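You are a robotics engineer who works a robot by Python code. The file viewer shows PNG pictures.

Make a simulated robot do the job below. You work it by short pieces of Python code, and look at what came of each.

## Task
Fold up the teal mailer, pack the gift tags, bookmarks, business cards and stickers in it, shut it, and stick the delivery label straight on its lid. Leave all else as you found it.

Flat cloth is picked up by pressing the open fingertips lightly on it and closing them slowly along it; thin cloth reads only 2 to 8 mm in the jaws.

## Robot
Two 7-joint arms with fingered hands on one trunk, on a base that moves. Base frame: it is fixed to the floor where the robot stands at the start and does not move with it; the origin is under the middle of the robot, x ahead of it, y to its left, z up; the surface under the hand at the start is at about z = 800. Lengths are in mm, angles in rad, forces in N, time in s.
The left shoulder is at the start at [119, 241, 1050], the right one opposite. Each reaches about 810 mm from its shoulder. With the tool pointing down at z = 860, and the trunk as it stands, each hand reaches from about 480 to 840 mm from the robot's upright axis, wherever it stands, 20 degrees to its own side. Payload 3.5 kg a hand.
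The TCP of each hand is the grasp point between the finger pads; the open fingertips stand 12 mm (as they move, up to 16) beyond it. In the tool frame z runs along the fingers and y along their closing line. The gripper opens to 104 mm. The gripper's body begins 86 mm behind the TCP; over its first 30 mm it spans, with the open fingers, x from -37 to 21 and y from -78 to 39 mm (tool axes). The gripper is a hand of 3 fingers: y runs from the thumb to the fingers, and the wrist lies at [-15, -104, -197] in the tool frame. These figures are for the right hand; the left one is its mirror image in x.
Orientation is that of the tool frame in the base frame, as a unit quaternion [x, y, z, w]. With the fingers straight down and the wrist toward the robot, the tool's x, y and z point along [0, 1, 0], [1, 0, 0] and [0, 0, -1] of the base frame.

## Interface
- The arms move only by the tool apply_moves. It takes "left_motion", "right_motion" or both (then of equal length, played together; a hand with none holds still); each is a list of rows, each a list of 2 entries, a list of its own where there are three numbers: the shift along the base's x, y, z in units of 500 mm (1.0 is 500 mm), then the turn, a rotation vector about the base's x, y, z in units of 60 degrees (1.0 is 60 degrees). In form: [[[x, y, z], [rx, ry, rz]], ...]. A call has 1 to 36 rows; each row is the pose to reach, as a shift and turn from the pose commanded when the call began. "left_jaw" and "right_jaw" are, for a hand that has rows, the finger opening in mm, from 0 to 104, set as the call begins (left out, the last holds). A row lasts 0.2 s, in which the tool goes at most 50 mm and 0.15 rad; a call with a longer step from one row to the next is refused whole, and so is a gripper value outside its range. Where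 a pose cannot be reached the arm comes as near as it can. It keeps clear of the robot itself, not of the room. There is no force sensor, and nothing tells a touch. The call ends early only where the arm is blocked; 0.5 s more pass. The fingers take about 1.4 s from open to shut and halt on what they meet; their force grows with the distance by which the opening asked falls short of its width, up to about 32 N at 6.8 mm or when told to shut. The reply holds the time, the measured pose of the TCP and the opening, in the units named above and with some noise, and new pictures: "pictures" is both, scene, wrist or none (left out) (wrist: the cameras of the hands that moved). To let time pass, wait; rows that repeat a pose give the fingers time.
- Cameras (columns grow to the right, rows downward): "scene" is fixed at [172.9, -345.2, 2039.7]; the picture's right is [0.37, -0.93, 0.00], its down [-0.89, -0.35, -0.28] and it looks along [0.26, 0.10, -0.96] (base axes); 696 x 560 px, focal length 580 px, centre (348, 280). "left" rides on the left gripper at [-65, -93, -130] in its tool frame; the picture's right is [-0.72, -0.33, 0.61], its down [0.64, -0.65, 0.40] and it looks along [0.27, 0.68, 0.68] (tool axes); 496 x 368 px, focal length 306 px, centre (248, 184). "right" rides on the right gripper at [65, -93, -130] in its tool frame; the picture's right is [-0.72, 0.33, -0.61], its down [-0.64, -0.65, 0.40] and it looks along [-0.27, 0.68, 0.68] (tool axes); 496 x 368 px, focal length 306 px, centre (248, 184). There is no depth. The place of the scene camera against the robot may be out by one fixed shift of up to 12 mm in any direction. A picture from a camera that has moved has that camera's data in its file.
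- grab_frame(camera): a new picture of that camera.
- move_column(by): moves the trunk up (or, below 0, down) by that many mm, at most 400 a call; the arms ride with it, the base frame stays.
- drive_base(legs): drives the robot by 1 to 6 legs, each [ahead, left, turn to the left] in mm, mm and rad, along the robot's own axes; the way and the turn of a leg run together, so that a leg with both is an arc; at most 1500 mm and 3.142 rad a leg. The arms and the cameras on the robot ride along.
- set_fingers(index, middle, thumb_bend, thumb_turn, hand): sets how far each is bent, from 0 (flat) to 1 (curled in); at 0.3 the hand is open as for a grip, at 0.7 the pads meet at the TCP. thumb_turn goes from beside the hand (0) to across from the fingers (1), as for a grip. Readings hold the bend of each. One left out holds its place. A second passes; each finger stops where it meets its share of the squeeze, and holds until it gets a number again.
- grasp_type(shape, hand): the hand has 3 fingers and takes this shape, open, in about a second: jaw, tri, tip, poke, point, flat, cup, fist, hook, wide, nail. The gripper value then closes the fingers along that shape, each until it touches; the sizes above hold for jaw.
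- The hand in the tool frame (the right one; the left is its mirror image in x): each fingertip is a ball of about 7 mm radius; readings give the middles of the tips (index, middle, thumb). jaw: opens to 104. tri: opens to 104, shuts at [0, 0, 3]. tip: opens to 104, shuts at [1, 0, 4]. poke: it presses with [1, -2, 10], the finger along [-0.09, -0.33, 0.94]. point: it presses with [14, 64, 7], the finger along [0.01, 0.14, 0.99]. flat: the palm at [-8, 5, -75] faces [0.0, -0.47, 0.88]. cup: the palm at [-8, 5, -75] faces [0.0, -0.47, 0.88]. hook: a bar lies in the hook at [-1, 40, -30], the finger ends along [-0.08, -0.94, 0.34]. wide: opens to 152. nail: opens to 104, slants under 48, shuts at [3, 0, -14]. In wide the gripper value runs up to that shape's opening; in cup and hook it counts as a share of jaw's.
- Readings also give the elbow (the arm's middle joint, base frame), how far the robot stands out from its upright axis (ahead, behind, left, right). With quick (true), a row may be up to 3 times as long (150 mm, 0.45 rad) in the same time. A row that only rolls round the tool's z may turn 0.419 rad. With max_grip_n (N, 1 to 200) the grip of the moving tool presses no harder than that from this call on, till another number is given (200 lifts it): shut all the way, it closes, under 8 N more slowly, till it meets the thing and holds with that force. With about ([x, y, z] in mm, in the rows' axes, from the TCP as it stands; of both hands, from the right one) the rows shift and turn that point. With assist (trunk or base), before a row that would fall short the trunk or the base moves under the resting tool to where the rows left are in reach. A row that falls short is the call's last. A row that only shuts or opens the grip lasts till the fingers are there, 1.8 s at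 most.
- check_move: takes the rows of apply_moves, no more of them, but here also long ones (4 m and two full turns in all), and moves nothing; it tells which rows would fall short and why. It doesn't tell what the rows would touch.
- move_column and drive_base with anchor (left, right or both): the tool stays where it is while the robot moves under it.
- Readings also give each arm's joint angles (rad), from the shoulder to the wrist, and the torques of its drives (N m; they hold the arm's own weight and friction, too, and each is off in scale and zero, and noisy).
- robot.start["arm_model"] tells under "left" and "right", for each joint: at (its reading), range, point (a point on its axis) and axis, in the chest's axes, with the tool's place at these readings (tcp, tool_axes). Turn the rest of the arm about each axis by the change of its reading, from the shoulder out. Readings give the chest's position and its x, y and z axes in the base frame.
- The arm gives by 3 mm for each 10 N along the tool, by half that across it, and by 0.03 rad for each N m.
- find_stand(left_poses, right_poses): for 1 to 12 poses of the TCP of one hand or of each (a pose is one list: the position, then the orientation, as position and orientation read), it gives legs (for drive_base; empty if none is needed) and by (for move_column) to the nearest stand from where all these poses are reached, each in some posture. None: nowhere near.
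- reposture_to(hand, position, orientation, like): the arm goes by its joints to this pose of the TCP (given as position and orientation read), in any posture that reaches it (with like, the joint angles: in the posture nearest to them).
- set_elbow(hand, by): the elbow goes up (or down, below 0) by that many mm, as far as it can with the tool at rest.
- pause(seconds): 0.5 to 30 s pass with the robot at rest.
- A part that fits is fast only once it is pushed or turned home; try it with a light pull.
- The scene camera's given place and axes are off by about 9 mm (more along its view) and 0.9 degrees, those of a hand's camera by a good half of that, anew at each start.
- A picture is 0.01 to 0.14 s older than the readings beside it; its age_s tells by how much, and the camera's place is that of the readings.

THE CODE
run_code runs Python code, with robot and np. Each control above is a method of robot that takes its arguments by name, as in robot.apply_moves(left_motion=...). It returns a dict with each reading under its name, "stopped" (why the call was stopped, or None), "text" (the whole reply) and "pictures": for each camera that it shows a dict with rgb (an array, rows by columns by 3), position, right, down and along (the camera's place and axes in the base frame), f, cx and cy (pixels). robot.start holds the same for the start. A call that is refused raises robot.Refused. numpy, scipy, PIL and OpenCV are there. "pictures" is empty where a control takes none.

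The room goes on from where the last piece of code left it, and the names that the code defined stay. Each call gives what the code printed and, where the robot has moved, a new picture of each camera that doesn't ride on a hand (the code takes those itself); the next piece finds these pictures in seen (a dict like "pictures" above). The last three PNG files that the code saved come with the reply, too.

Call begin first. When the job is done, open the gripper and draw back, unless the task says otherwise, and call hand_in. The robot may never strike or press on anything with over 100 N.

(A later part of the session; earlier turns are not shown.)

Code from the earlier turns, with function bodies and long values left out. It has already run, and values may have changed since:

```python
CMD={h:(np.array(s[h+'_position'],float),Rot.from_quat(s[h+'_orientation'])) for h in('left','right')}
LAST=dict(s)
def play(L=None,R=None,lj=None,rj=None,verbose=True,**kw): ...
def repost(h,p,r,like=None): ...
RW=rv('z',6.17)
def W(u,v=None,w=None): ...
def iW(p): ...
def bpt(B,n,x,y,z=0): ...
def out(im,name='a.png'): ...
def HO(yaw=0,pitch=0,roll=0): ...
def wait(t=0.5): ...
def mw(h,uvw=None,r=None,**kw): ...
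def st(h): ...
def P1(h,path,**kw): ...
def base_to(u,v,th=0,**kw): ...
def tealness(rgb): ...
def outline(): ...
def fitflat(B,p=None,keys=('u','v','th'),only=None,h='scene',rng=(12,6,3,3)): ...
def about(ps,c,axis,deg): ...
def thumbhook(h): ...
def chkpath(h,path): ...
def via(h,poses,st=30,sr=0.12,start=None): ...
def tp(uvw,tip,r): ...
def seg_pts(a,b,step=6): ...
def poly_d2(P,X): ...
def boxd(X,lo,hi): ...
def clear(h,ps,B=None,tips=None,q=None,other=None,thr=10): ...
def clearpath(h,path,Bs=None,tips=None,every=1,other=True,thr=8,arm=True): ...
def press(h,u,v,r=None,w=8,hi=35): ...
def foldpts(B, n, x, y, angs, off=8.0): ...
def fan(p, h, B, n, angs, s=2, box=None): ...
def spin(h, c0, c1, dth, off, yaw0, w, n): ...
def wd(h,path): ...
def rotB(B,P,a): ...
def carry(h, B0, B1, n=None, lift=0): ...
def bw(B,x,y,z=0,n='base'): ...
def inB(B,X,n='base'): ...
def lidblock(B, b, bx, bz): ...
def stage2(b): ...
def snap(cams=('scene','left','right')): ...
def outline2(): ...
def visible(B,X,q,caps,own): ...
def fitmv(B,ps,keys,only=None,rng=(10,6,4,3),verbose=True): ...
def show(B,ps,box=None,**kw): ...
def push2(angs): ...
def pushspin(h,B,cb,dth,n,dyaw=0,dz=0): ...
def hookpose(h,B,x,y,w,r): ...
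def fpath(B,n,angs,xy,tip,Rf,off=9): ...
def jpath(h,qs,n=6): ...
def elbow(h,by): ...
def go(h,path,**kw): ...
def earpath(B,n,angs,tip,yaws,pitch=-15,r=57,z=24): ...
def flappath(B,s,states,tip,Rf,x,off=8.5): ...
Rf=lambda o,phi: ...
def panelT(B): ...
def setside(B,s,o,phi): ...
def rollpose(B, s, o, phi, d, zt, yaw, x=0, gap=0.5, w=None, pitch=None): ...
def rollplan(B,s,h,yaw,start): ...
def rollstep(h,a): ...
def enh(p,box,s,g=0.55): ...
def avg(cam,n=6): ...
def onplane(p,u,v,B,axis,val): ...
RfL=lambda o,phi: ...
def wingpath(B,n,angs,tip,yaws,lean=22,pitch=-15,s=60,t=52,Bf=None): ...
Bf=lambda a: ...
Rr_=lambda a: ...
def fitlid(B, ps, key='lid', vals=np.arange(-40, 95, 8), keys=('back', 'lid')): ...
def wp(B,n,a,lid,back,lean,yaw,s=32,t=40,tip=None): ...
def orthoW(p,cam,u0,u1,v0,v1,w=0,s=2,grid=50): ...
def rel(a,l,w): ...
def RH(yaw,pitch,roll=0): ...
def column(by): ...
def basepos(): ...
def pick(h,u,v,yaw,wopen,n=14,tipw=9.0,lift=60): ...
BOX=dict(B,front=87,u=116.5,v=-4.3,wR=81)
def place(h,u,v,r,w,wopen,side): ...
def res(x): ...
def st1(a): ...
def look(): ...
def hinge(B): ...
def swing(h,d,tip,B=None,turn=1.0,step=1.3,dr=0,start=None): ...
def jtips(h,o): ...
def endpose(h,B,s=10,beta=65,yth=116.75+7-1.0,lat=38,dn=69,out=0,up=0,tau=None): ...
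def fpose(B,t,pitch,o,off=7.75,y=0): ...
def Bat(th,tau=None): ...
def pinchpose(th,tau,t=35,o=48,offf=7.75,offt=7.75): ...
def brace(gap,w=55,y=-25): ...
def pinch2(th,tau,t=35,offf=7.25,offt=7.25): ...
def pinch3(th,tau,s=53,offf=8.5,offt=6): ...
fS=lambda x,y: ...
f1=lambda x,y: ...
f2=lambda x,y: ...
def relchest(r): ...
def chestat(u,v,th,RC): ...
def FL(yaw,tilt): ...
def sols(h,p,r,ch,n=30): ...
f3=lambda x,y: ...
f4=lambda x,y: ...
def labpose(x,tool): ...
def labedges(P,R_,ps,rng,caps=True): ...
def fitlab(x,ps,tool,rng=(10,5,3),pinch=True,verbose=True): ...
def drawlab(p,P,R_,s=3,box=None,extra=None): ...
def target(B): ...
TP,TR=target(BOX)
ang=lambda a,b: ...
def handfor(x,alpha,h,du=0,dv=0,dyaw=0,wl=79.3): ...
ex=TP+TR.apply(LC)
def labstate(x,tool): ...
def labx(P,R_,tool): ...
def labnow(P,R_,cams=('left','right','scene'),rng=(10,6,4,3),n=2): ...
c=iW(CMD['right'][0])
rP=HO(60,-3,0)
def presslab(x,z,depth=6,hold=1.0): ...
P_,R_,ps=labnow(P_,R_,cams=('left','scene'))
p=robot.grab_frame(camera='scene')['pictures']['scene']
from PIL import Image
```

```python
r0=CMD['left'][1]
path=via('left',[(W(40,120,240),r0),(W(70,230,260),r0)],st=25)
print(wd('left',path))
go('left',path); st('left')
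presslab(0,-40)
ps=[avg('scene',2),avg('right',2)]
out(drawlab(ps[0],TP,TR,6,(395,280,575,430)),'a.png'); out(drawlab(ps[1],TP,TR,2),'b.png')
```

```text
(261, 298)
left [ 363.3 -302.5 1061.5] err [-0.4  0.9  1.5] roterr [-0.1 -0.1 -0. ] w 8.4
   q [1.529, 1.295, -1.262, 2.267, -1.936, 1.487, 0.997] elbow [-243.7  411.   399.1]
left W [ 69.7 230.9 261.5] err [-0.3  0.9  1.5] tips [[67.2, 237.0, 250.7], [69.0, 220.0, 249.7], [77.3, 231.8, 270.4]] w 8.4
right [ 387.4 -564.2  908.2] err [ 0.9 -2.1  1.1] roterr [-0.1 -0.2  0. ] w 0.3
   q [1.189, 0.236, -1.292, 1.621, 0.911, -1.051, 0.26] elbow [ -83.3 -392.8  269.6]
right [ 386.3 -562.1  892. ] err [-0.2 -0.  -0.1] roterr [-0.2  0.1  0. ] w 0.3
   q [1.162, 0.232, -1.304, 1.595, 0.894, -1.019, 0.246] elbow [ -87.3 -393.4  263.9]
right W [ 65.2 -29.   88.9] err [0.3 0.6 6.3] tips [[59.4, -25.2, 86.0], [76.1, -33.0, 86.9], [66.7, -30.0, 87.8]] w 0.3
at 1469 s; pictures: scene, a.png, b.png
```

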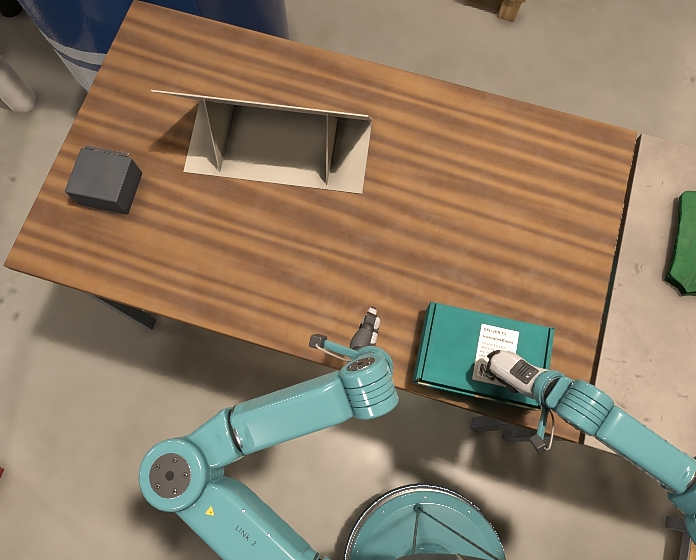

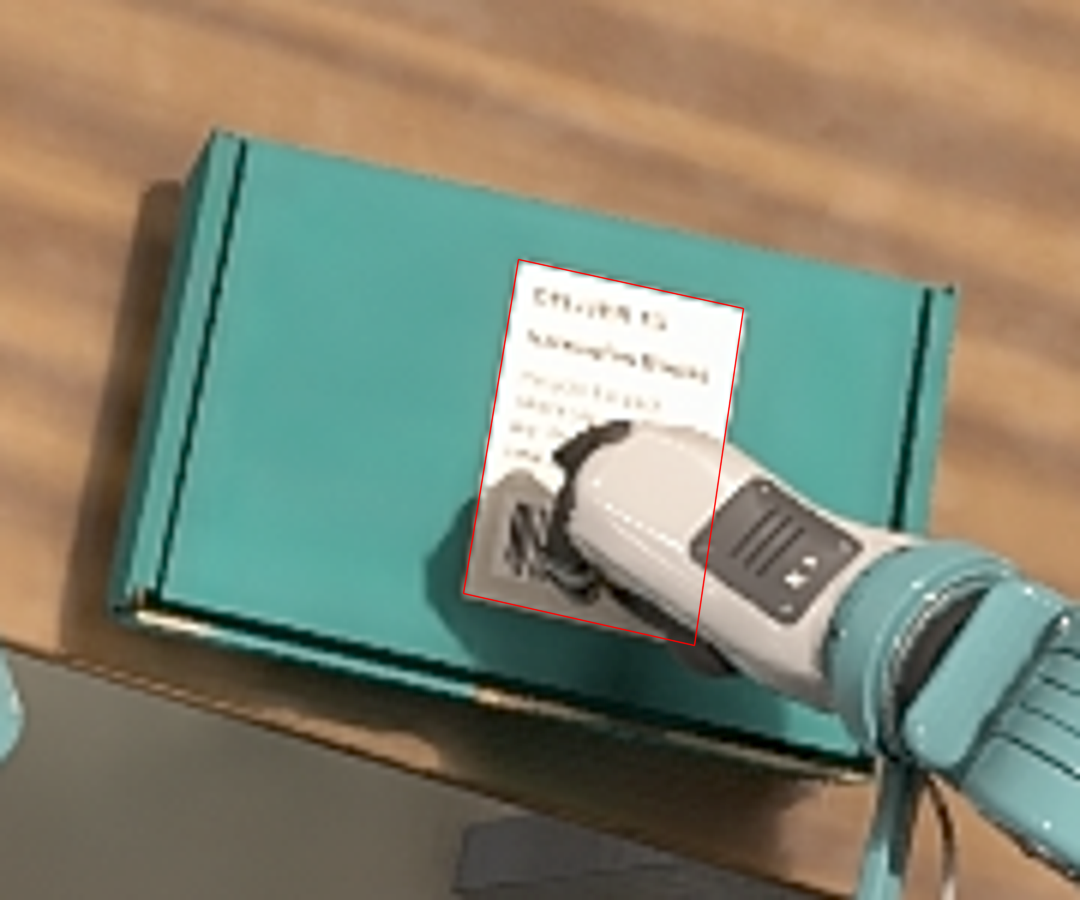

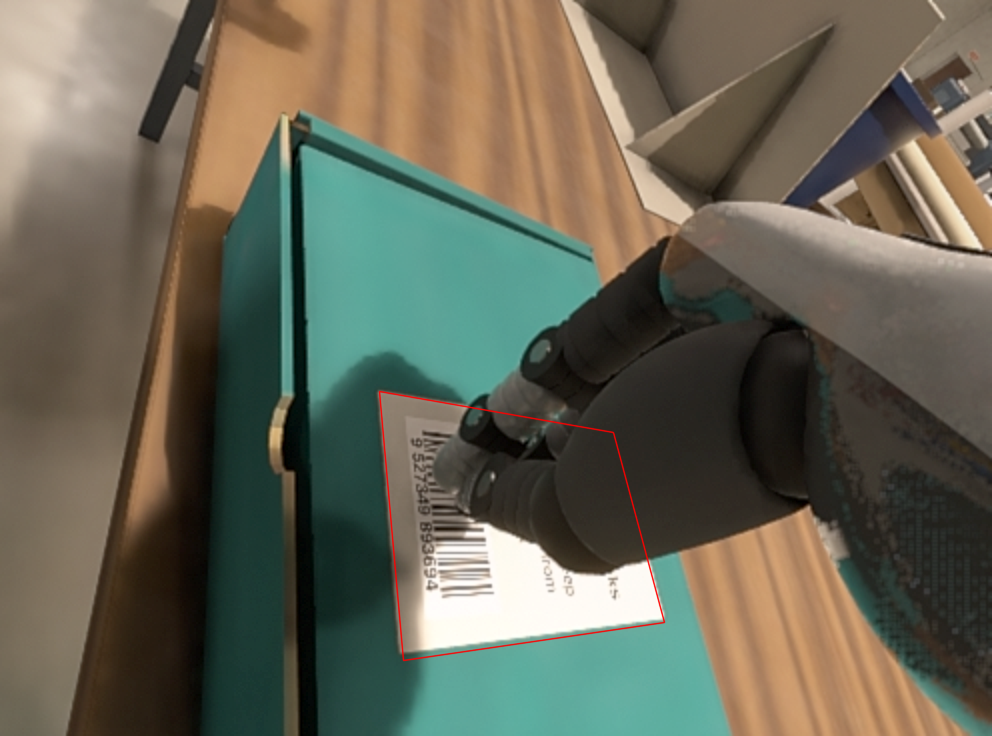

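```python
for x,z in [(-26,-43),(26,-43),(26,0),(26,43),(-26,43),(-26,0)]:
    print('--',x,z); presslab(x,z)
ps=[avg('scene',2),avg('right',2)]
out(drawlab(ps[0],TP,TR,6,(395,280,575,430)),'a.png'); out(drawlab(ps[1],TP,TR,2),'b.png')
```

```text
-- -26 -43
right [ 378.8 -538.8  906.1] err [ 0.3 -2.  -0.8] roterr [-0.3 -0.   0. ] w 0.3
   q [1.185, 0.157, -1.299, 1.571, 0.874, -1.063, 0.288] elbow [ -84.  -371.2  267.3]
right [ 377.4 -535.9  891. ] err [-1.1  0.9 -0.9] roterr [-0.2 -0.   0.2] w 0.3
   q [1.159, 0.154, -1.311, 1.552, 0.853, -1.035, 0.278] elbow [ -88.  -372.3  261.7]
right W [58.8 -2.7 88. ] err [-0.8  0.9  5.6] tips [[52.8, 0.7, 85.3], [69.8, -6.8, 86.0], [60.4, -3.8, 86.9]] w 0.3
-- 26 -43
right [ 389.1 -587.   909.2] err [0.9 0.7 2.2] roterr [-0.1 -0.1  0.2] w 0.3
   q [1.173, 0.311, -1.276, 1.681, 0.93, -1.049, 0.237] elbow [ -88.2 -416.5  270.5]
right [ 387.3 -587.5  894.1] err [-0.9  0.2  2.1] roterr [-0.1 -0.1  0.2] w 0.3
   q [1.15, 0.304, -1.288, 1.658, 0.911, -1.025, 0.229] elbow [ -91.4 -416.4  261.4]
right W [ 64.4 -53.7  87.5] err [0.6 1.5 5. ] tips [[58.3, -50.3, 84.8], [75.3, -57.8, 85.5], [66.0, -54.8, 86.4]] w 0.3
-- 26 0
right [ 428.9 -581.8  911.6] err [-1.6 -1.9  3.6] roterr [-0.1 -0.1  0.2] w 0.3
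   q [1.225, 0.25, -1.262, 1.48, 1.037, -1.004, 0.096] elbow [ -79.5 -399.1  281.9]
right [ 431.1 -579.8  894.8] err [0.6 0.1 1.8] roterr [-0.1 -0.1  0.2] w 0.3
   q [1.201, 0.239, -1.272, 1.447, 1.023, -0.97, 0.075] elbow [ -83.2 -399.3  278.6]
right W [106.1 -51.7  90.1] err [-0.6  0.4  6.6] tips [[100.0, -48.2, 87.4], [117.0, -55.8, 88.1], [107.6, -52.8, 89.0]] w 0.3
-- 26 43
right [ 473.9 -570.4  910.9] err [1.1 1.8 1.8] roterr [-0.2 -0.   0. ] w 0.3
   q [1.262, 0.15, -1.225, 1.22, 1.133, -0.969, -0.093] elbow [ -74.2 -368.7  289.6]
right [ 473.8 -571.4  896.4] err [1.  0.8 2.3] roterr [-0.2 -0.   0.2] w 0.3
   q [1.237, 0.147, -1.23, 1.203, 1.124, -0.944, -0.11] elbow [ -72.5 -367.6  283.8]
right W [150.  -47.2  90.5] err [0.4 1.8 5.9] tips [[143.9, -43.7, 87.8], [160.9, -51.3, 88.5], [151.6, -48.3, 89.4]] w 0.3
-- -26 43
right [ 462.5 -521.2  911.8] err [-0.9 -0.1  2.8] roterr [-0.2 -0.   0. ] w 0.3
   q [1.286, 0.003, -1.25, 1.093, 1.098, -0.951, -0.056] elbow [ -68.7 -325.3  297.1]
right [ 463.8 -521.3  896.7] err [ 0.4 -0.2  2.7] roterr [-0.2 -0.   0. ] w 0.3
   q [1.264, -0.003, -1.257, 1.066, 1.089, -0.923, -0.075] elbow [ -71.6 -323.6  292. ]
right W [146.1   3.4  91.3] err [0.3 0.5 6.8] tips [[139.9, 6.3, 89.1], [157.0, -2.0, 89.2], [147.7, 2.3, 90.2]] w 0.3
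-- -26 0
right [ 421.8 -529.5  910.7] err [ 1.2 -0.9  2.1] roterr [-0.1 -0.2  0.1] w 0.3
   q [1.253, 0.098, -1.299, 1.356, 0.993, -0.99, 0.148] elbow [ -70.1 -354.1  282.7]
right [ 421.3 -527.9  895.2] err [0.7 0.7 1.6] roterr [-0.2  0.1  0.2] w 0.3
   q [1.229, 0.089, -1.309, 1.332, 0.979, -0.96, 0.134] elbow [ -77.7 -348.7  275.1]
right W [101.6   0.5  89.4] err [-0.7  0.5  5.3] tips [[95.9, 3.0, 86.9], [112.0, -5.7, 87.6], [103.9, -0.3, 88.3]] w 0.3
at 1507 s; pictures: scene, a.png, b.png
```

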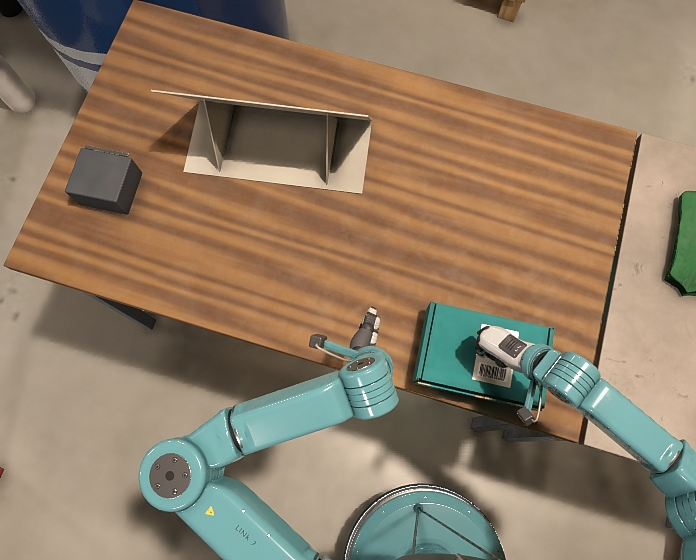

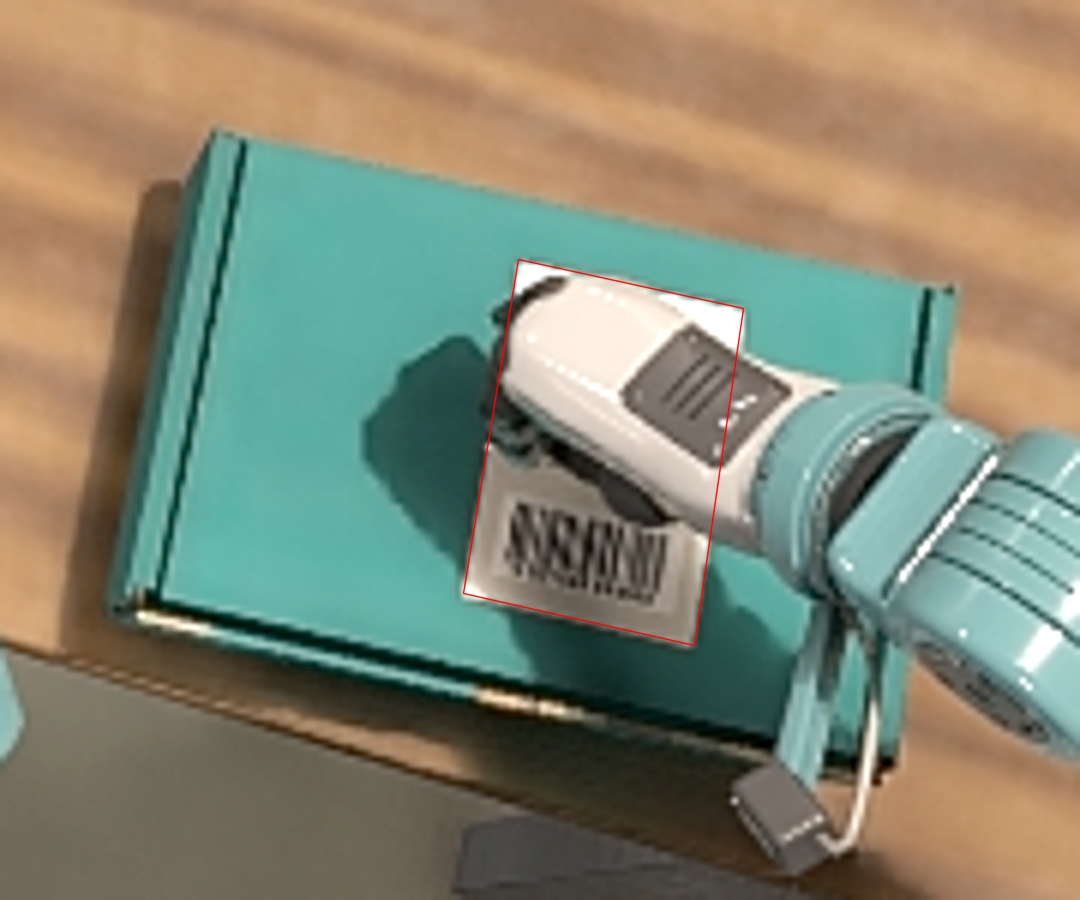

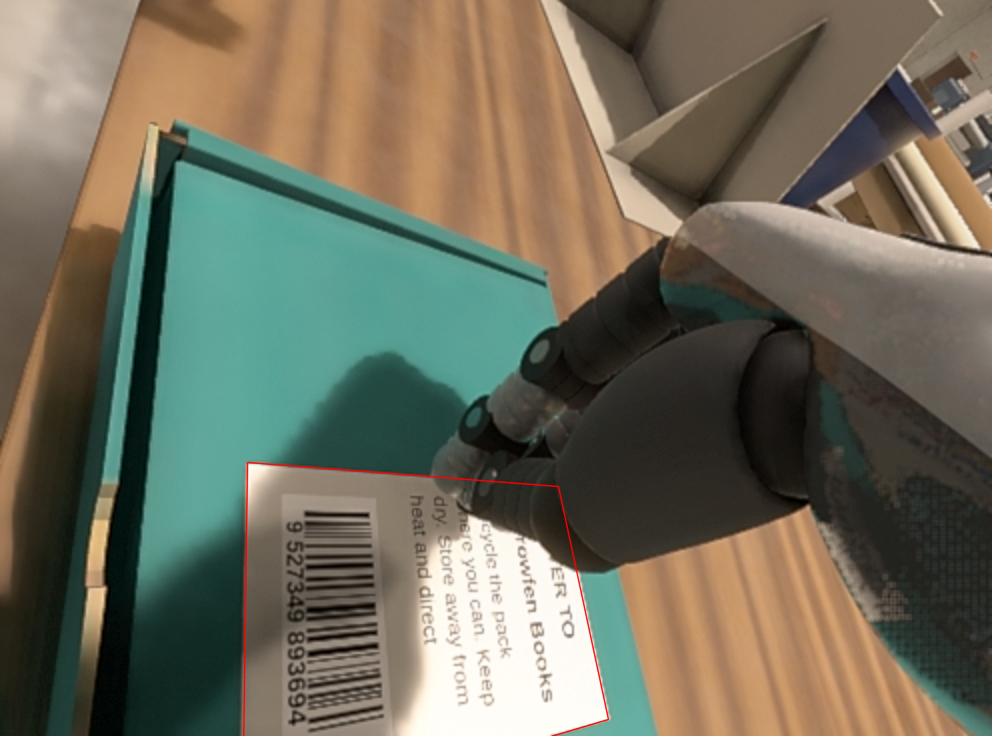

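```python
import io,contextlib
for x,z in [(-20,22),(0,46),(20,22),(0,20),(0,-20),(20,-22),(-20,-22)]:
    with contextlib.redirect_stdout(io.StringIO()) as s: presslab(x,z,depth=7)
    print(x,z,s.getvalue().strip().split('\n')[-1])
T=np.array(LAST['right_fingertips']).mean(0)
X=iW(TP+TR.apply([0,0,20]));X[2]=104
go('right',via('right',[tp(X,T,rP)],st=10))
pa=[avg('scene',3),avg('right',3)]
X2=X.copy();X2[2]=92;go('right',via('right',[tp(X2,T,rP)],st=4))
X2[2]=86.5;play(R=via('right',[tp(X2,T,rP)],st=1.5),verbose=False);st('right')
X2[1]+=6;play(R=via('right',[tp(X2,T,rP)],st=1),verbose=False);st('right')
X2[2]=104;play(R=via('right',[tp(X2,T,rP)],st=4),verbose=False)
go('right',via('right',[tp(X,T,rP)],st=10))
pb=[avg('scene',3),avg('right',3)]
out(np.hstack([drawlab(pa[0],TP,TR,5,(405,290,565,420)),drawlab(pb[0],TP,TR,5,(405,290,565,420))]),'a.png'); out(np.hstack([drawlab(pa[1],TP,TR,2),drawlab(pb[1],TP,TR,2)]),'b.png')
```

```text
-20 22 right W [124.7  -3.6  89.6] err [-0.2  0.7  6.1] tips [[118.4, -0.7, 85.8], [135.3, -9.7, 87.4], [126.2, -4.8, 89.4]] w 0.3
0 46 right W [151.7 -22.   90.3] err [1.  0.3 6.6] tips [[145.1, -19.3, 88.2], [161.9, -28.0, 88.6], [153.2, -23.2, 90.1]] w 0.3
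20 22 right W [128.5 -42.6  89.9] err [-0.   1.7  6.6] tips [[121.3, -39.5, 86.4], [138.3, -48.9, 87.9], [130.0, -43.8, 89.7]] w 0.3
0 20 right W [124.1 -23.   89.5] err [-0.9  1.1  6.2] tips [[116.9, -19.9, 86.0], [135.2, -29.1, 86.9], [125.6, -24.2, 89.3]] w 0.3
0 -20 right W [ 85.4 -25.9  88.4] err [0.1 1.1 6.3] tips [[78.3, -22.9, 84.9], [96.5, -31.6, 86.4], [86.9, -27.1, 88.2]] w 0.3
20 -22 right W [ 84.5 -47.6  89. ] err [-0.1  0.1  6.4] tips [[77.3, -44.5, 85.5], [95.3, -52.9, 87.1], [86.0, -47.9, 88.7]] w 0.3
-20 -22 right W [81.4 -6.1 89. ] err [-0.5  1.5  6.6] tips [[75.5, -2.5, 86.4], [92.2, -11.8, 87.6], [83.0, -6.4, 88.7]] w 0.3
right [ 447.1 -549.8  906.1] err [0.6 0.7 0.4] roterr [-0.2 -0.1  0.2] w 0.3
   q [1.255, 0.133, -1.278, 1.295, 1.065, -0.962, 0.035] elbow [ -71.3 -364.9  287.1]
right [ 446.3 -549.2  895.1] err [-0.2  1.3  1.4] roterr [-0.2 -0.1  0.2] w 0.3
   q [1.237, 0.127, -1.283, 1.278, 1.056, -0.942, 0.023] elbow [ -72.1 -362.3  280. ]
right W [126.  -23.6  90.3] err [0.2 1.  2.1] tips [[119.0, -21.0, 87.6], [137.6, -28.0, 88.2], [127.6, -23.9, 90.0]] w 0.3
right W [125.3 -18.   89.5] err [-0.5  0.6  1.3] tips [[118.3, -15.4, 86.8], [136.9, -22.4, 87.4], [126.9, -18.3, 89.2]] w 0.3
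right [ 444.3 -550.   906.6] err [-2.2  0.5  0.9] roterr [-0.1 -0.1  0. ] w 0.3
   q [1.25, 0.133, -1.271, 1.304, 1.056, -0.969, 0.038] elbow [ -73.  -365.   284.7]
at 1557 s; pictures: scene, a.png, b.png
```

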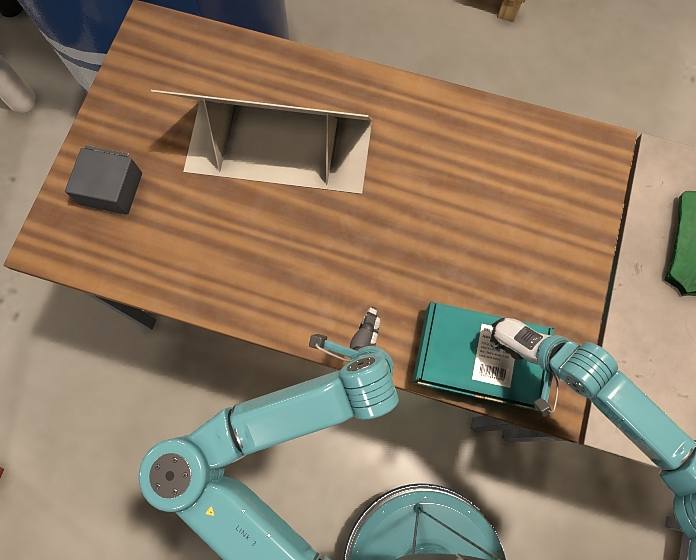

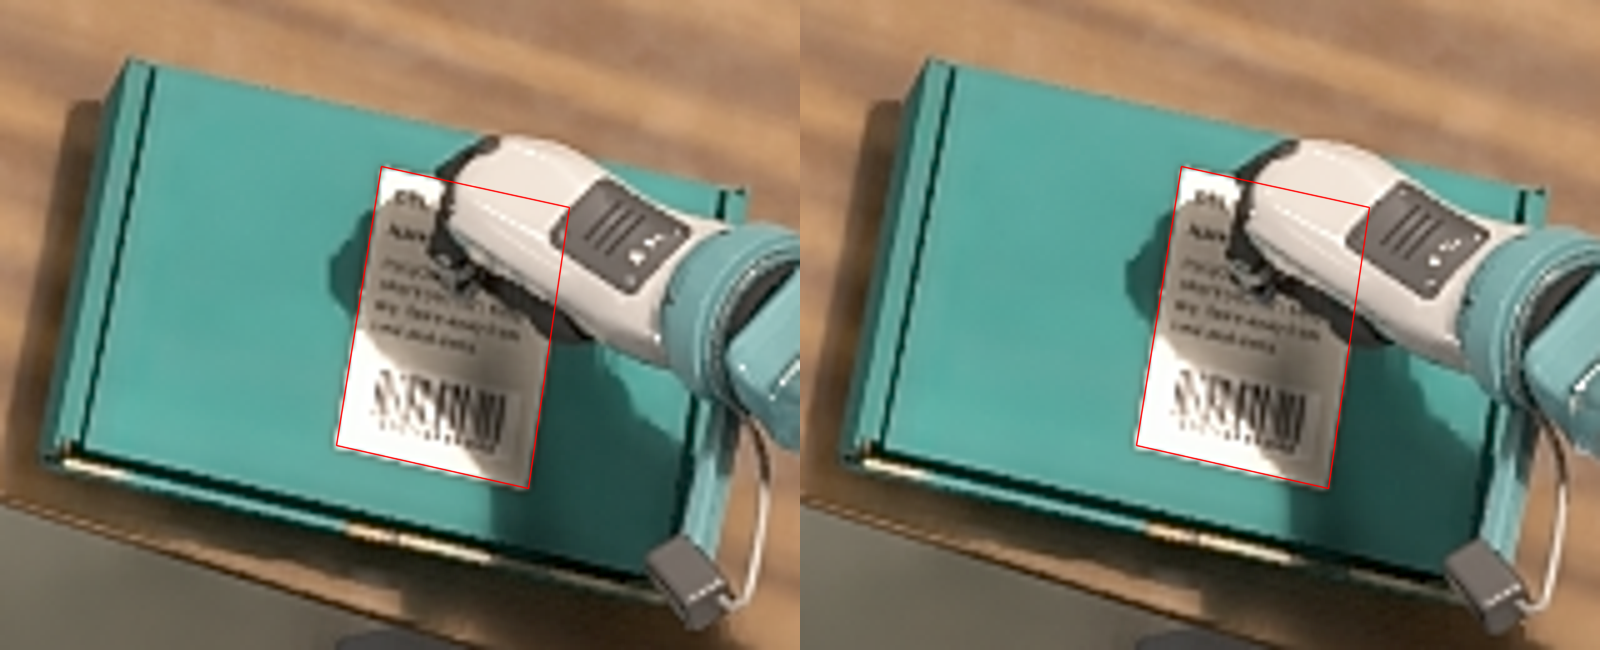

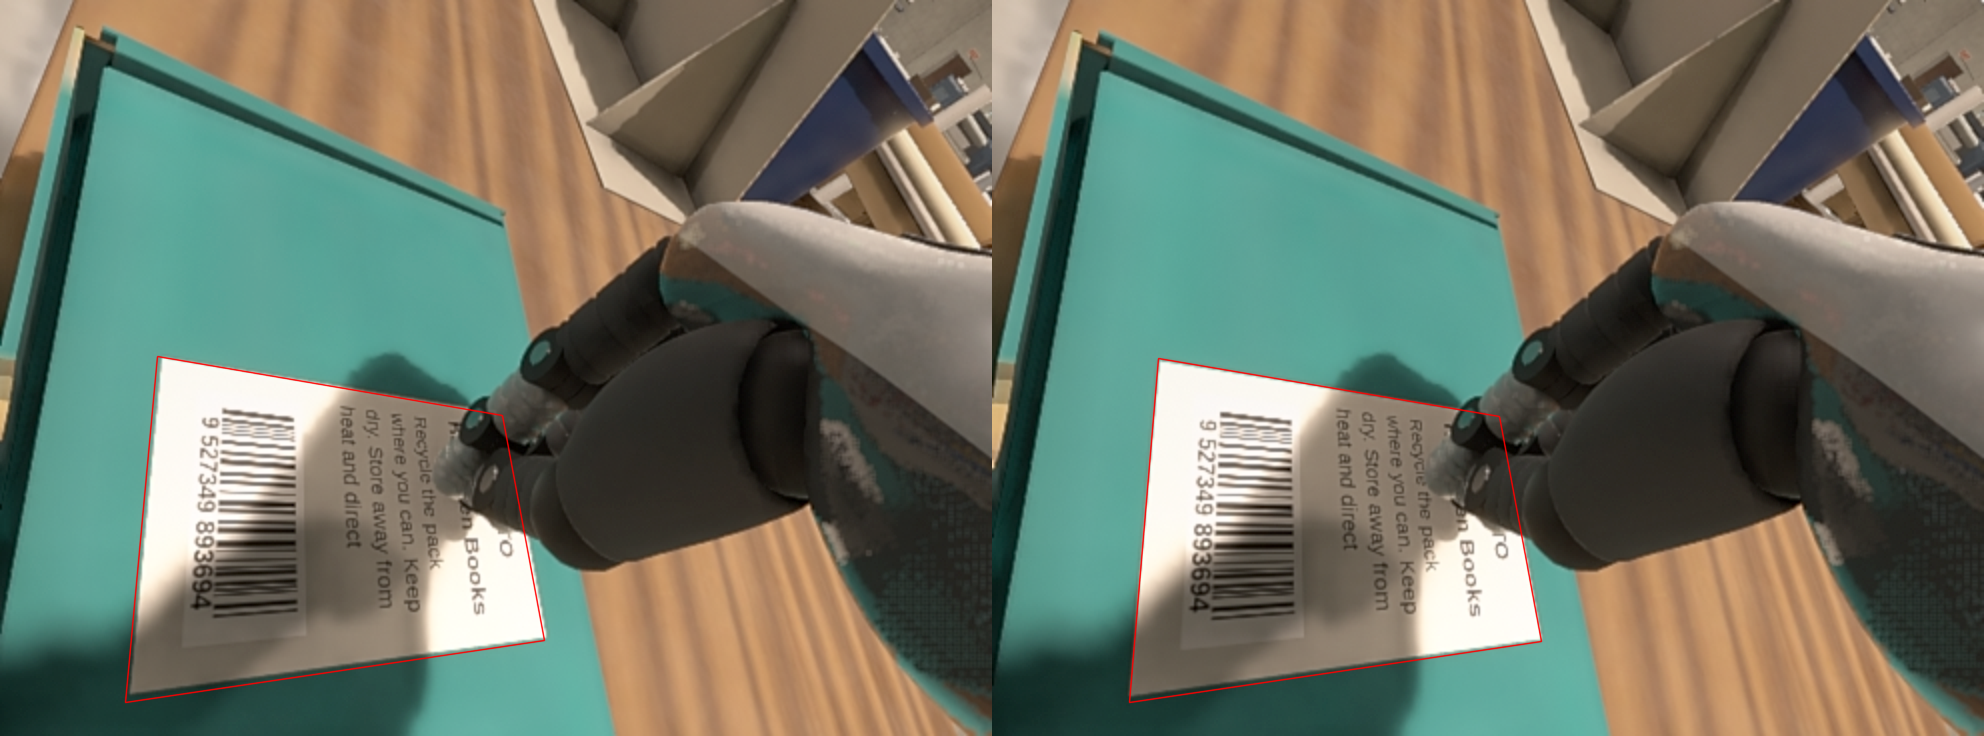

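```python
X2=X.copy();X2[2]=92;go('right',via('right',[tp(X2,T,rP)],st=4))
X2[2]=84.3;play(R=via('right',[tp(X2,T,rP)],st=1.5),verbose=False);st('right')
X2[1]+=5;play(R=via('right',[tp(X2,T,rP)],st=1),verbose=False);st('right')
X2[2]=104;play(R=via('right',[tp(X2,T,rP)],st=4),verbose=False)
go('right',via('right',[tp(X,T,rP)],st=10))
pb=[avg('scene',3),avg('right',3)]
out(np.hstack([drawlab(pa[0],TP,TR,5,(405,290,565,420)),drawlab(pb[0],TP,TR,5,(405,290,565,420))]),'a.png'); out(np.hstack([drawlab(pa[1],TP,TR,2),drawlab(pb[1],TP,TR,2)]),'b.png')
```

```text
right [ 445.8 -551.3  895.1] err [-0.7 -0.8  1.4] roterr [-0.3 -0.   0. ] w 0.3
   q [1.232, 0.126, -1.276, 1.278, 1.051, -0.946, 0.019] elbow [ -75.4 -362.7  278.4]
right W [125.9 -24.2  90. ] err [0.1 0.4 4. ] tips [[119.0, -21.6, 87.3], [136.0, -30.1, 87.4], [127.5, -24.5, 89.7]] w 0.3
right W [126.7 -20.   89.4] err [ 0.9 -0.5  3.4] tips [[120.2, -18.6, 87.2], [136.8, -25.9, 86.8], [128.2, -20.3, 89.1]] w 0.3
right [ 446.1 -550.   905.3] err [-0.4  0.5 -0.4] roterr [-0.1 -0.2  0. ] w 0.3
   q [1.26, 0.133, -1.285, 1.299, 1.066, -0.958, 0.04] elbow [ -71.3 -364.3  289.9]
at 1563 s; pictures: scene, a.png, b.png
```

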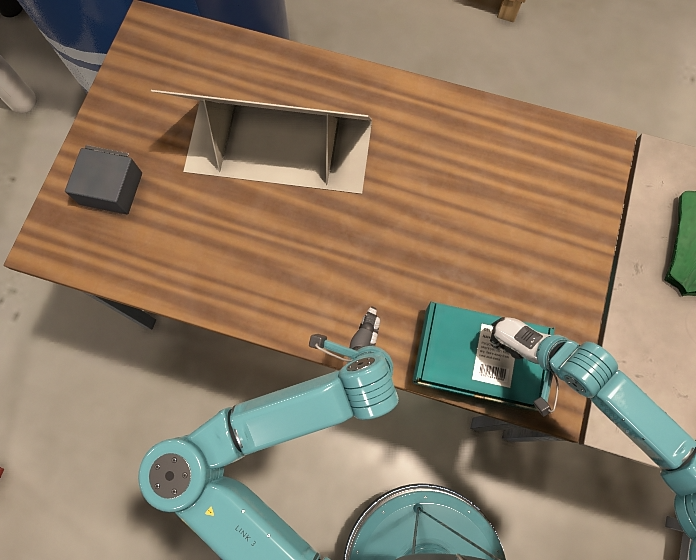

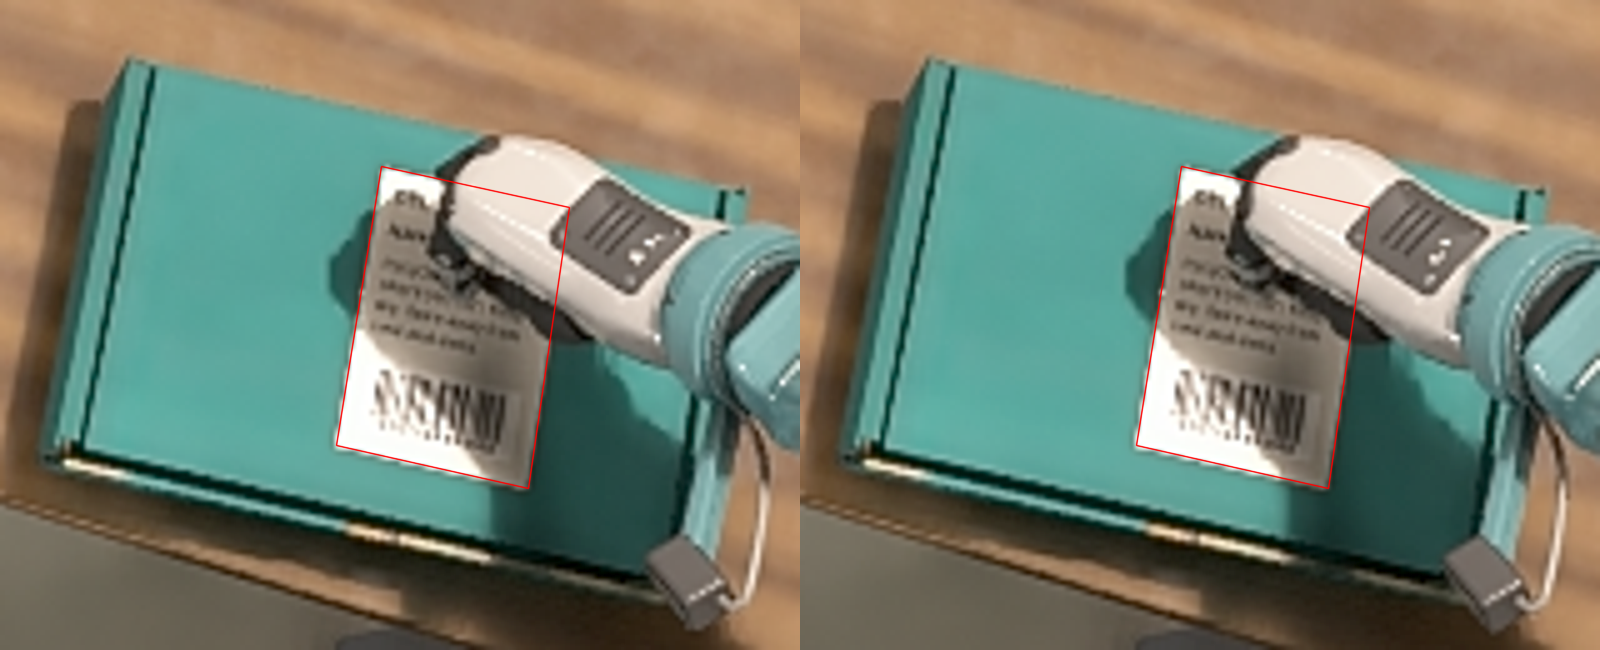

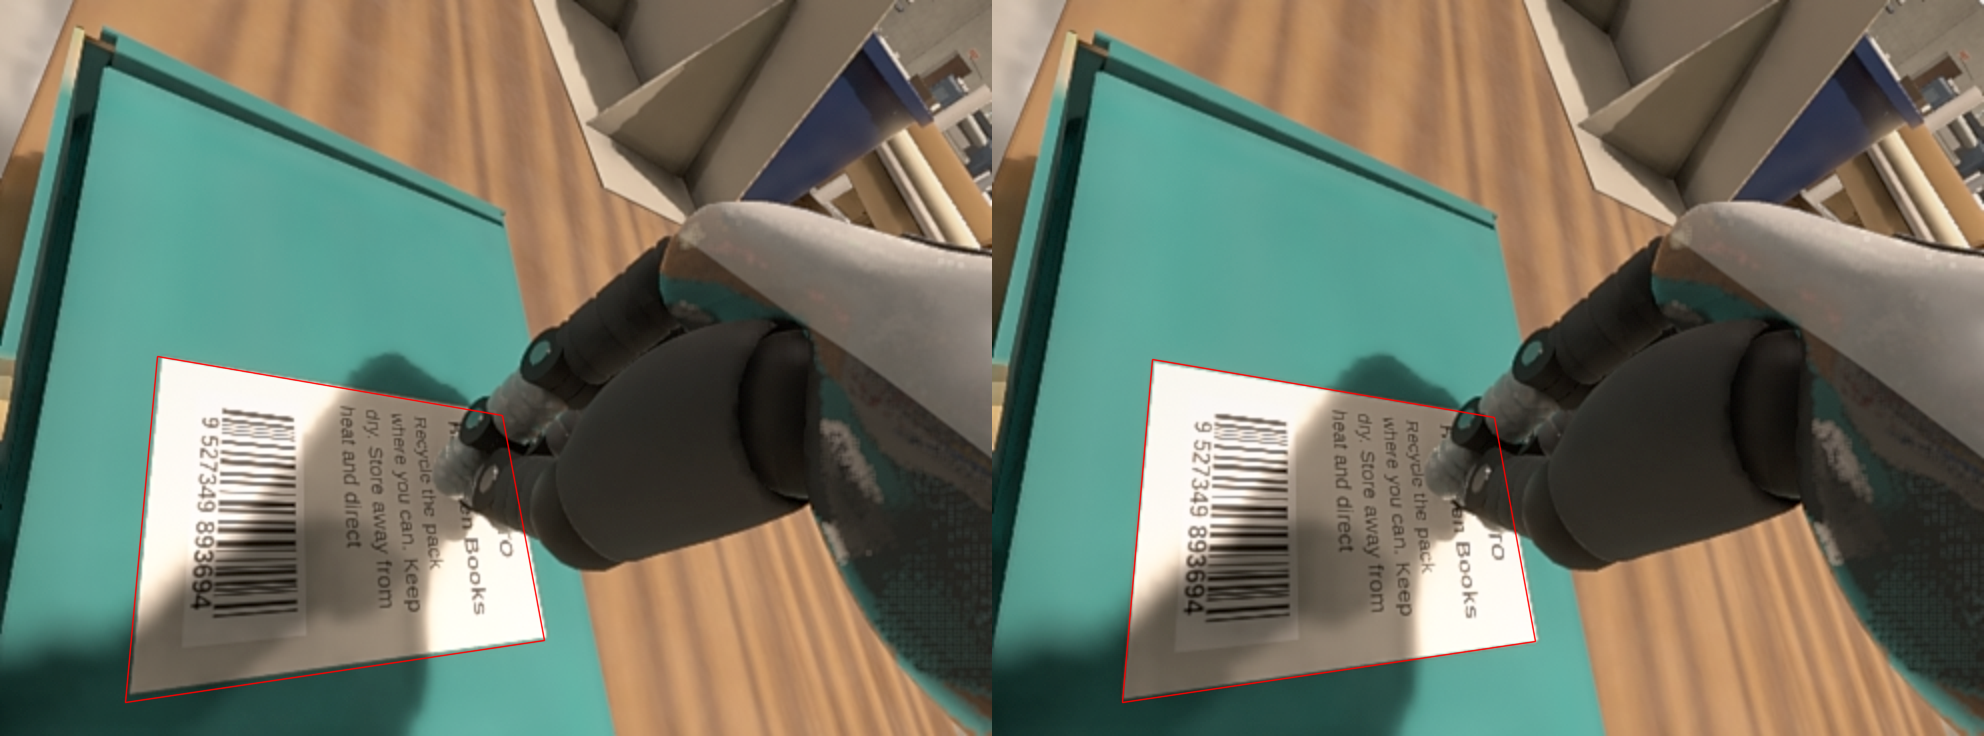

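```python
go('right',via('right',[(W(110,-90,190),rP)],st=25))
r0=CMD['left'][1]
go('left',via('left',[(W(90,260,290),r0)],st=25))
repost('left',W(90,260,290),HO(-40,0),like=[0.85,0.95,-0.75,2.25,0.7,-1.5,0.9]); st('left')
```

```text
right [ 437.9 -614.7  989.6] err [ 0.1  2.6 -0.4] roterr [-0.2  0.1  0.2] w 0.3
   q [1.346, 0.347, -1.182, 1.597, 1.173, -1.14, 0.098] elbow [ -69.8 -428.3  319.5]
left [ 378.4 -271.1 1089.8] err [-1.9  0.3 -0.2] roterr [-0.2  0.  -0.1] w 8.4
   q [1.574, 1.309, -1.215, 2.142, -1.855, 1.504, 0.848] elbow [-245.4  411.1  405.7]
left None [ 380.8 -272.  1089.6] [1.114, 1.134, -0.518, 1.67, 1.566, -1.48, -0.304]
left W [ 90.4 259.4 289.6] err [ 0.4 -0.6 -0.4] tips [[95.0, 247.9, 286.9], [105.9, 261.1, 285.9], [81.3, 266.1, 286.6]] w 8.4
at 1570 s; pictures: scene
```

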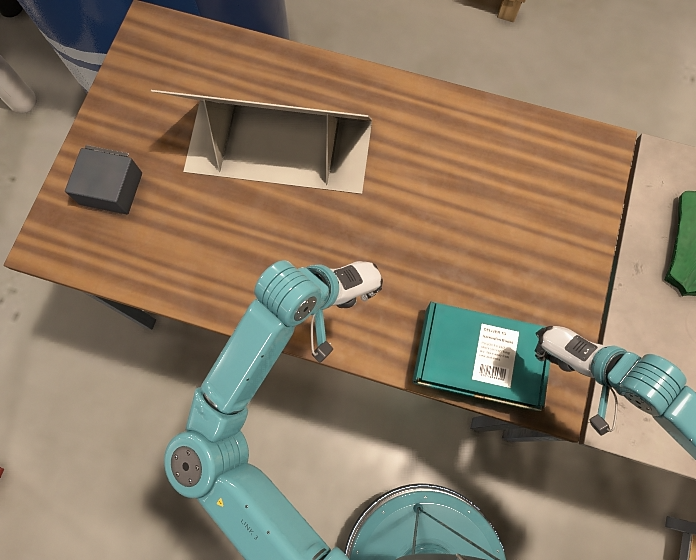

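```python
go('right',via('right',[(W(90,-200,200),HO(70,-3))],st=25))
base_to(-392,-10)
st('left');st('right')
go('left',via('left',[(W(150,150,190),HO(-84,0))],st=25),lj=60)
ps=snap()
B=dict(BOX);B.update(lid=91.5,front=85)
B=fitmv(B,ps,['u','v','th','front','lid','back'],rng=(5,4,3));show(B,ps)
```

```text
right [ 430.5 -728.6 1002.4] err [0.7 0.2 2.4] roterr [ 0.1 -0.2 -0.2] w 0.3
   q [1.295, 0.67, -1.079, 1.752, 1.47, -1.169, -0.265] elbow [-112.4 -518.9  320.7]
drive None [-73.6, -584.8, 0.105] [556.0, 240.0, 578.0, 482.0]
base W [-395.    -2.8    0. ] -0.1539431511263566
left W [110.6 363.3 289.4] err [0. 0. 0.] tips [[115.2, 351.9, 286.7], [126.1, 365.0, 285.7], [101.4, 370.0, 286.4]] w 8.4
right W [110.2 -96.3 202.1] err [0. 0. 0.] tips [[104.1, -94.7, 198.8], [122.2, -99.3, 200.2], [111.8, -96.3, 201.8]] w 0.3
left [ 450.  -373.4  990.2] err [-1.8  0.9  0.2] roterr [ 0.1 -0.1  0.1] w 57.7
   q [1.192, 0.548, -0.77, 1.381, 1.515, -1.527, -0.831] elbow [-86.7 373.4 297. ]
fit {'u': 105.3, 'v': -7.8, 'th': 184.4, 'front': 88.0, 'lid': 89.9, 'back': 91.1} n [130, 87, 101] med 0.81
at 1576 s; pictures: scene, a.png, s.png
```

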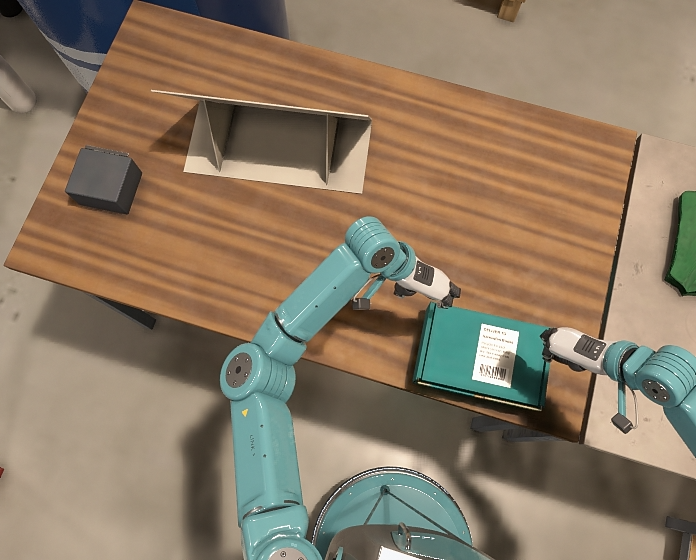

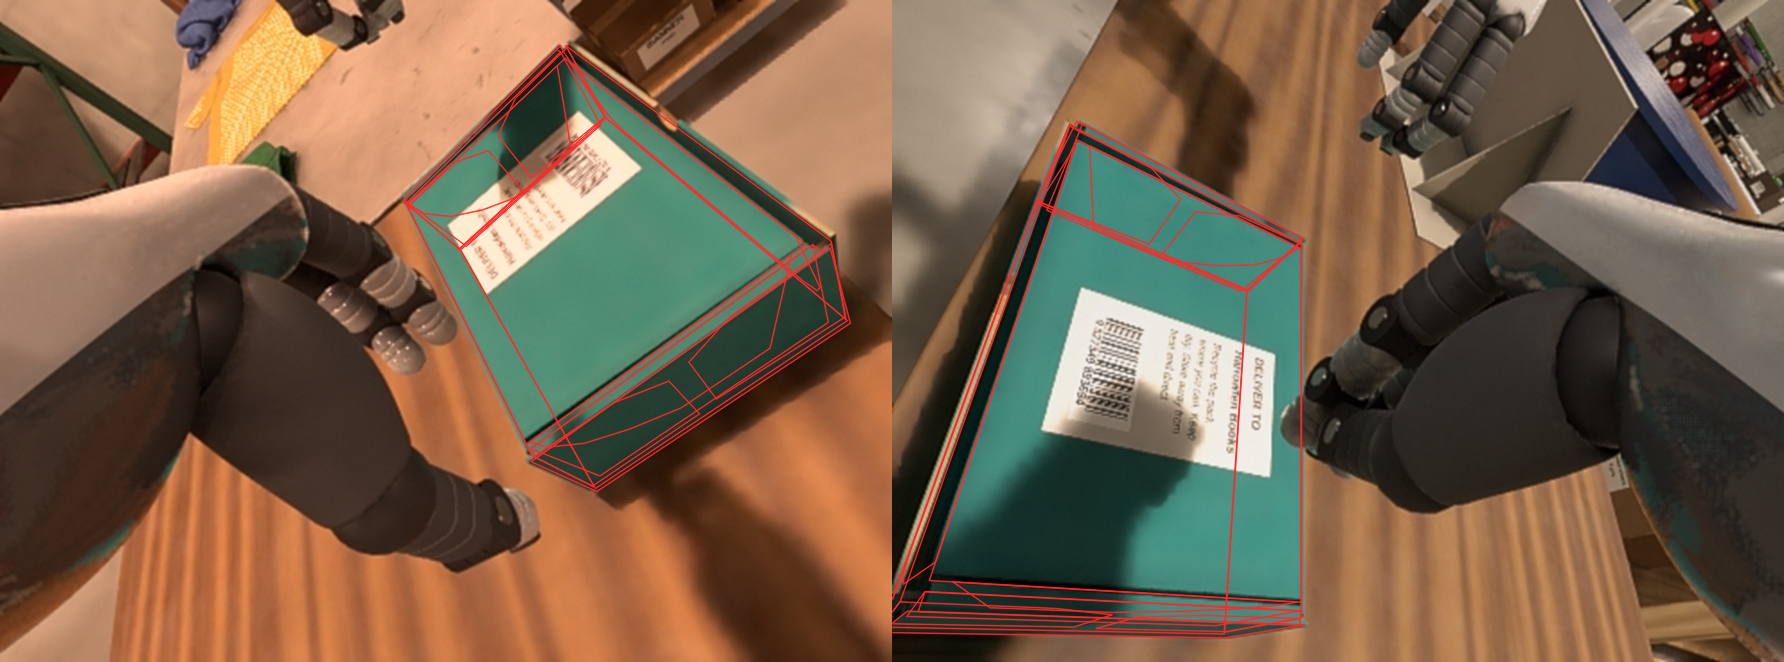

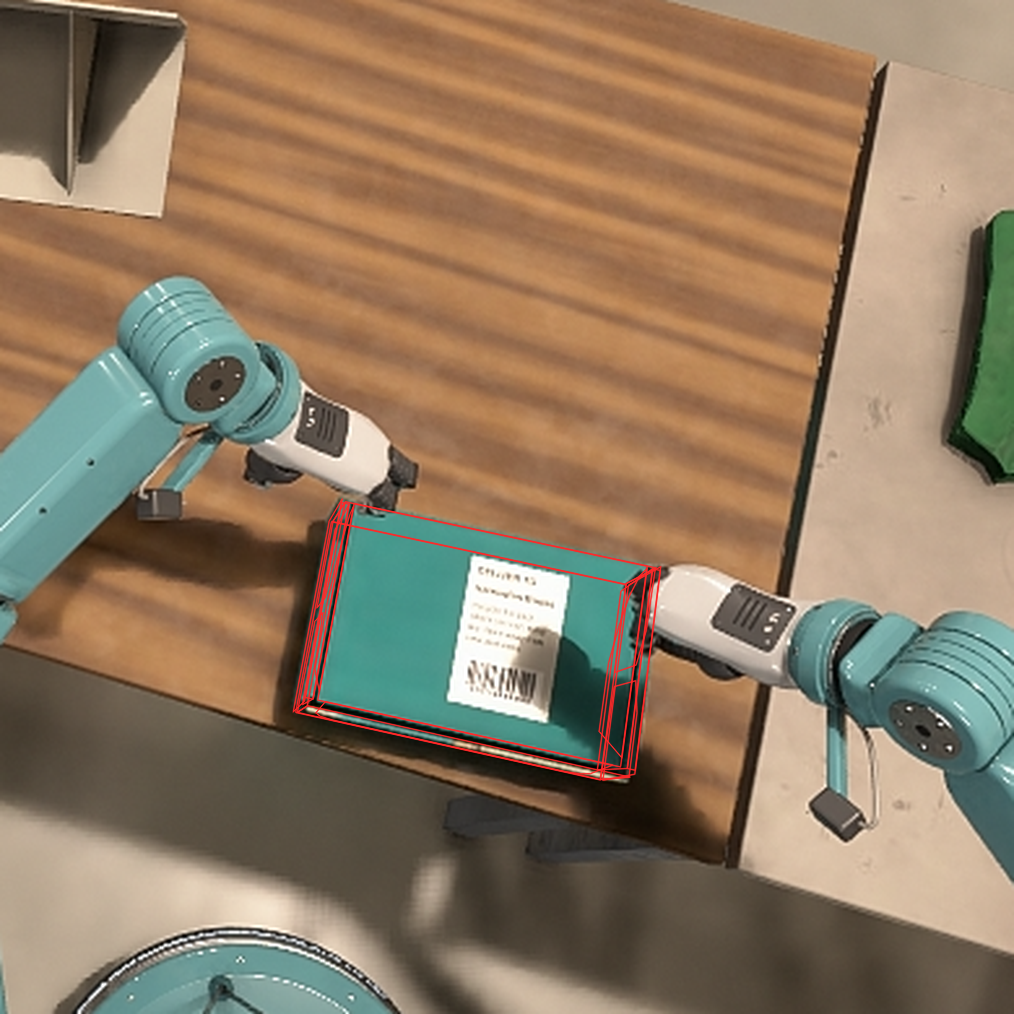

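```python
B=dict(BOX);B.update(lid=91.5,front=85,u=107.5)
print(panelT(B)['front'])
for x in (0,40,60,78,-40,-60,-78): print(x,bpt(B,'front',x,0,0))
print('back',bpt(B,'back',-81-55,0,0))
print(iW(brace(10,57,20)[0]))
```

```text
(array([[-0.1,  0.2,  1. ],
       [-0. , -1. ,  0.2],
       [ 1. ,  0. ,  0.1]]), array([ 353.7, -548.5,  720.8]))
0 [ 353.7 -548.5  720.8]
40 [ 350.3 -549.1  760.7]
60 [ 348.6 -549.5  780.6]
78 [ 347.  -549.7  798.5]
-40 [ 357.1 -547.9  681. ]
-60 [ 358.9 -547.6  661. ]
-78 [ 360.4 -547.3  643.1]
back [ 503.3 -521.1  856.4]
[207.1  17.3  62.2]
at 1576 s; pictures: none, as the robot has not moved
```

```python
BOX.update(u=107.5,lid=91.5,front=85)
print(iW(bpt(BOX,'front',81,0,0)),iW(bpt(BOX,'front',81+78,0,0)),iW(bpt(BOX,'front',81+60,30,-10)),iW(bpt(BOX,'front',81+60,-30,-10)))
Tt=jtips('right',0);print(Tt)
for yaw,pit in[(45,-20),(55,-25),(60,-10),(35,-20),(50,-35)]:
    r=HO(yaw,pit)
    n=RW.apply([np.cos(np.radians(4.2)),np.sin(np.radians(4.2)),0])
    d=[r.apply(t)@n for t in Tt];k=int(np.argmax(d))
    def fp(g,r=r,k=k): return (bpt(BOX,'front',81+62,25,-7.75-g)-r.apply(Tt[k]),r)
    print(yaw,pit,np.round(d,1),iW(fp(0)[0]),wd('right',[fp(15),fp(-8)]))
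    clearpath('right',[fp(0)],BOX,tips=Tt,thr=8)
    print(chkpath('right',via('right',[fp(15)],st=40)))
```

```text
[ 26.7 -13.1   1.5] [ 19.9 -13.6  79.2] [ 13.8 -44.2  60.4] [ 9.4 15.7 60.4]
[[  6.    7.    4.3]
 [-11.    7.    4. ]
 [  0.   -8.    3. ]]
45 -20 [ 2.2 13.2 -4.9] [  2.1 -36.9  64. ] (299, 315)
right clear: {'f1tip-front': (-4.2, 0), 'f1tip-lid': (5.5, 0), 'f1tip-tuck': (5.5, 0), 'f0tip-front': (6.7, 0)}
True
55 -25 [ 0.5 13.6 -3.8] [  1.8 -39.3  63.3] (315, 331)
right clear: {'f1tip-front': (-2.8, 0), 'f1tip-lid': (6.0, 0), 'f1tip-tuck': (6.0, 0)}
True
60 -10 [-0.7 13.4 -4.1] [  2.1 -40.1  65.3] (321, 339)
right clear: {'f1tip-front': (-5.5, 0), 'f1tip-lid': (5.1, 0), 'f1tip-tuck': (5.1, 0)}
True
35 -20 [ 3.8 12.5 -5.6] [  2.6 -34.6  64. ] (293, 307)
right clear: {'f1tip-front': (-4.6, 0), 'f0tip-front': (3.9, 0), 'f1tip-lid': (5.4, 0), 'f1tip-tuck': (5.4, 0)}
True
50 -35 [ 1.4 13.5 -3.4] [  1.9 -38.1  61.9] (321, 334)
right clear: {'f1tip-front': (-1.3, 0), 'f1tip-tuck': (6.4, 0), 'f1tip-lid': (6.7, 0)}
True
at 1576 s; pictures: scene
```

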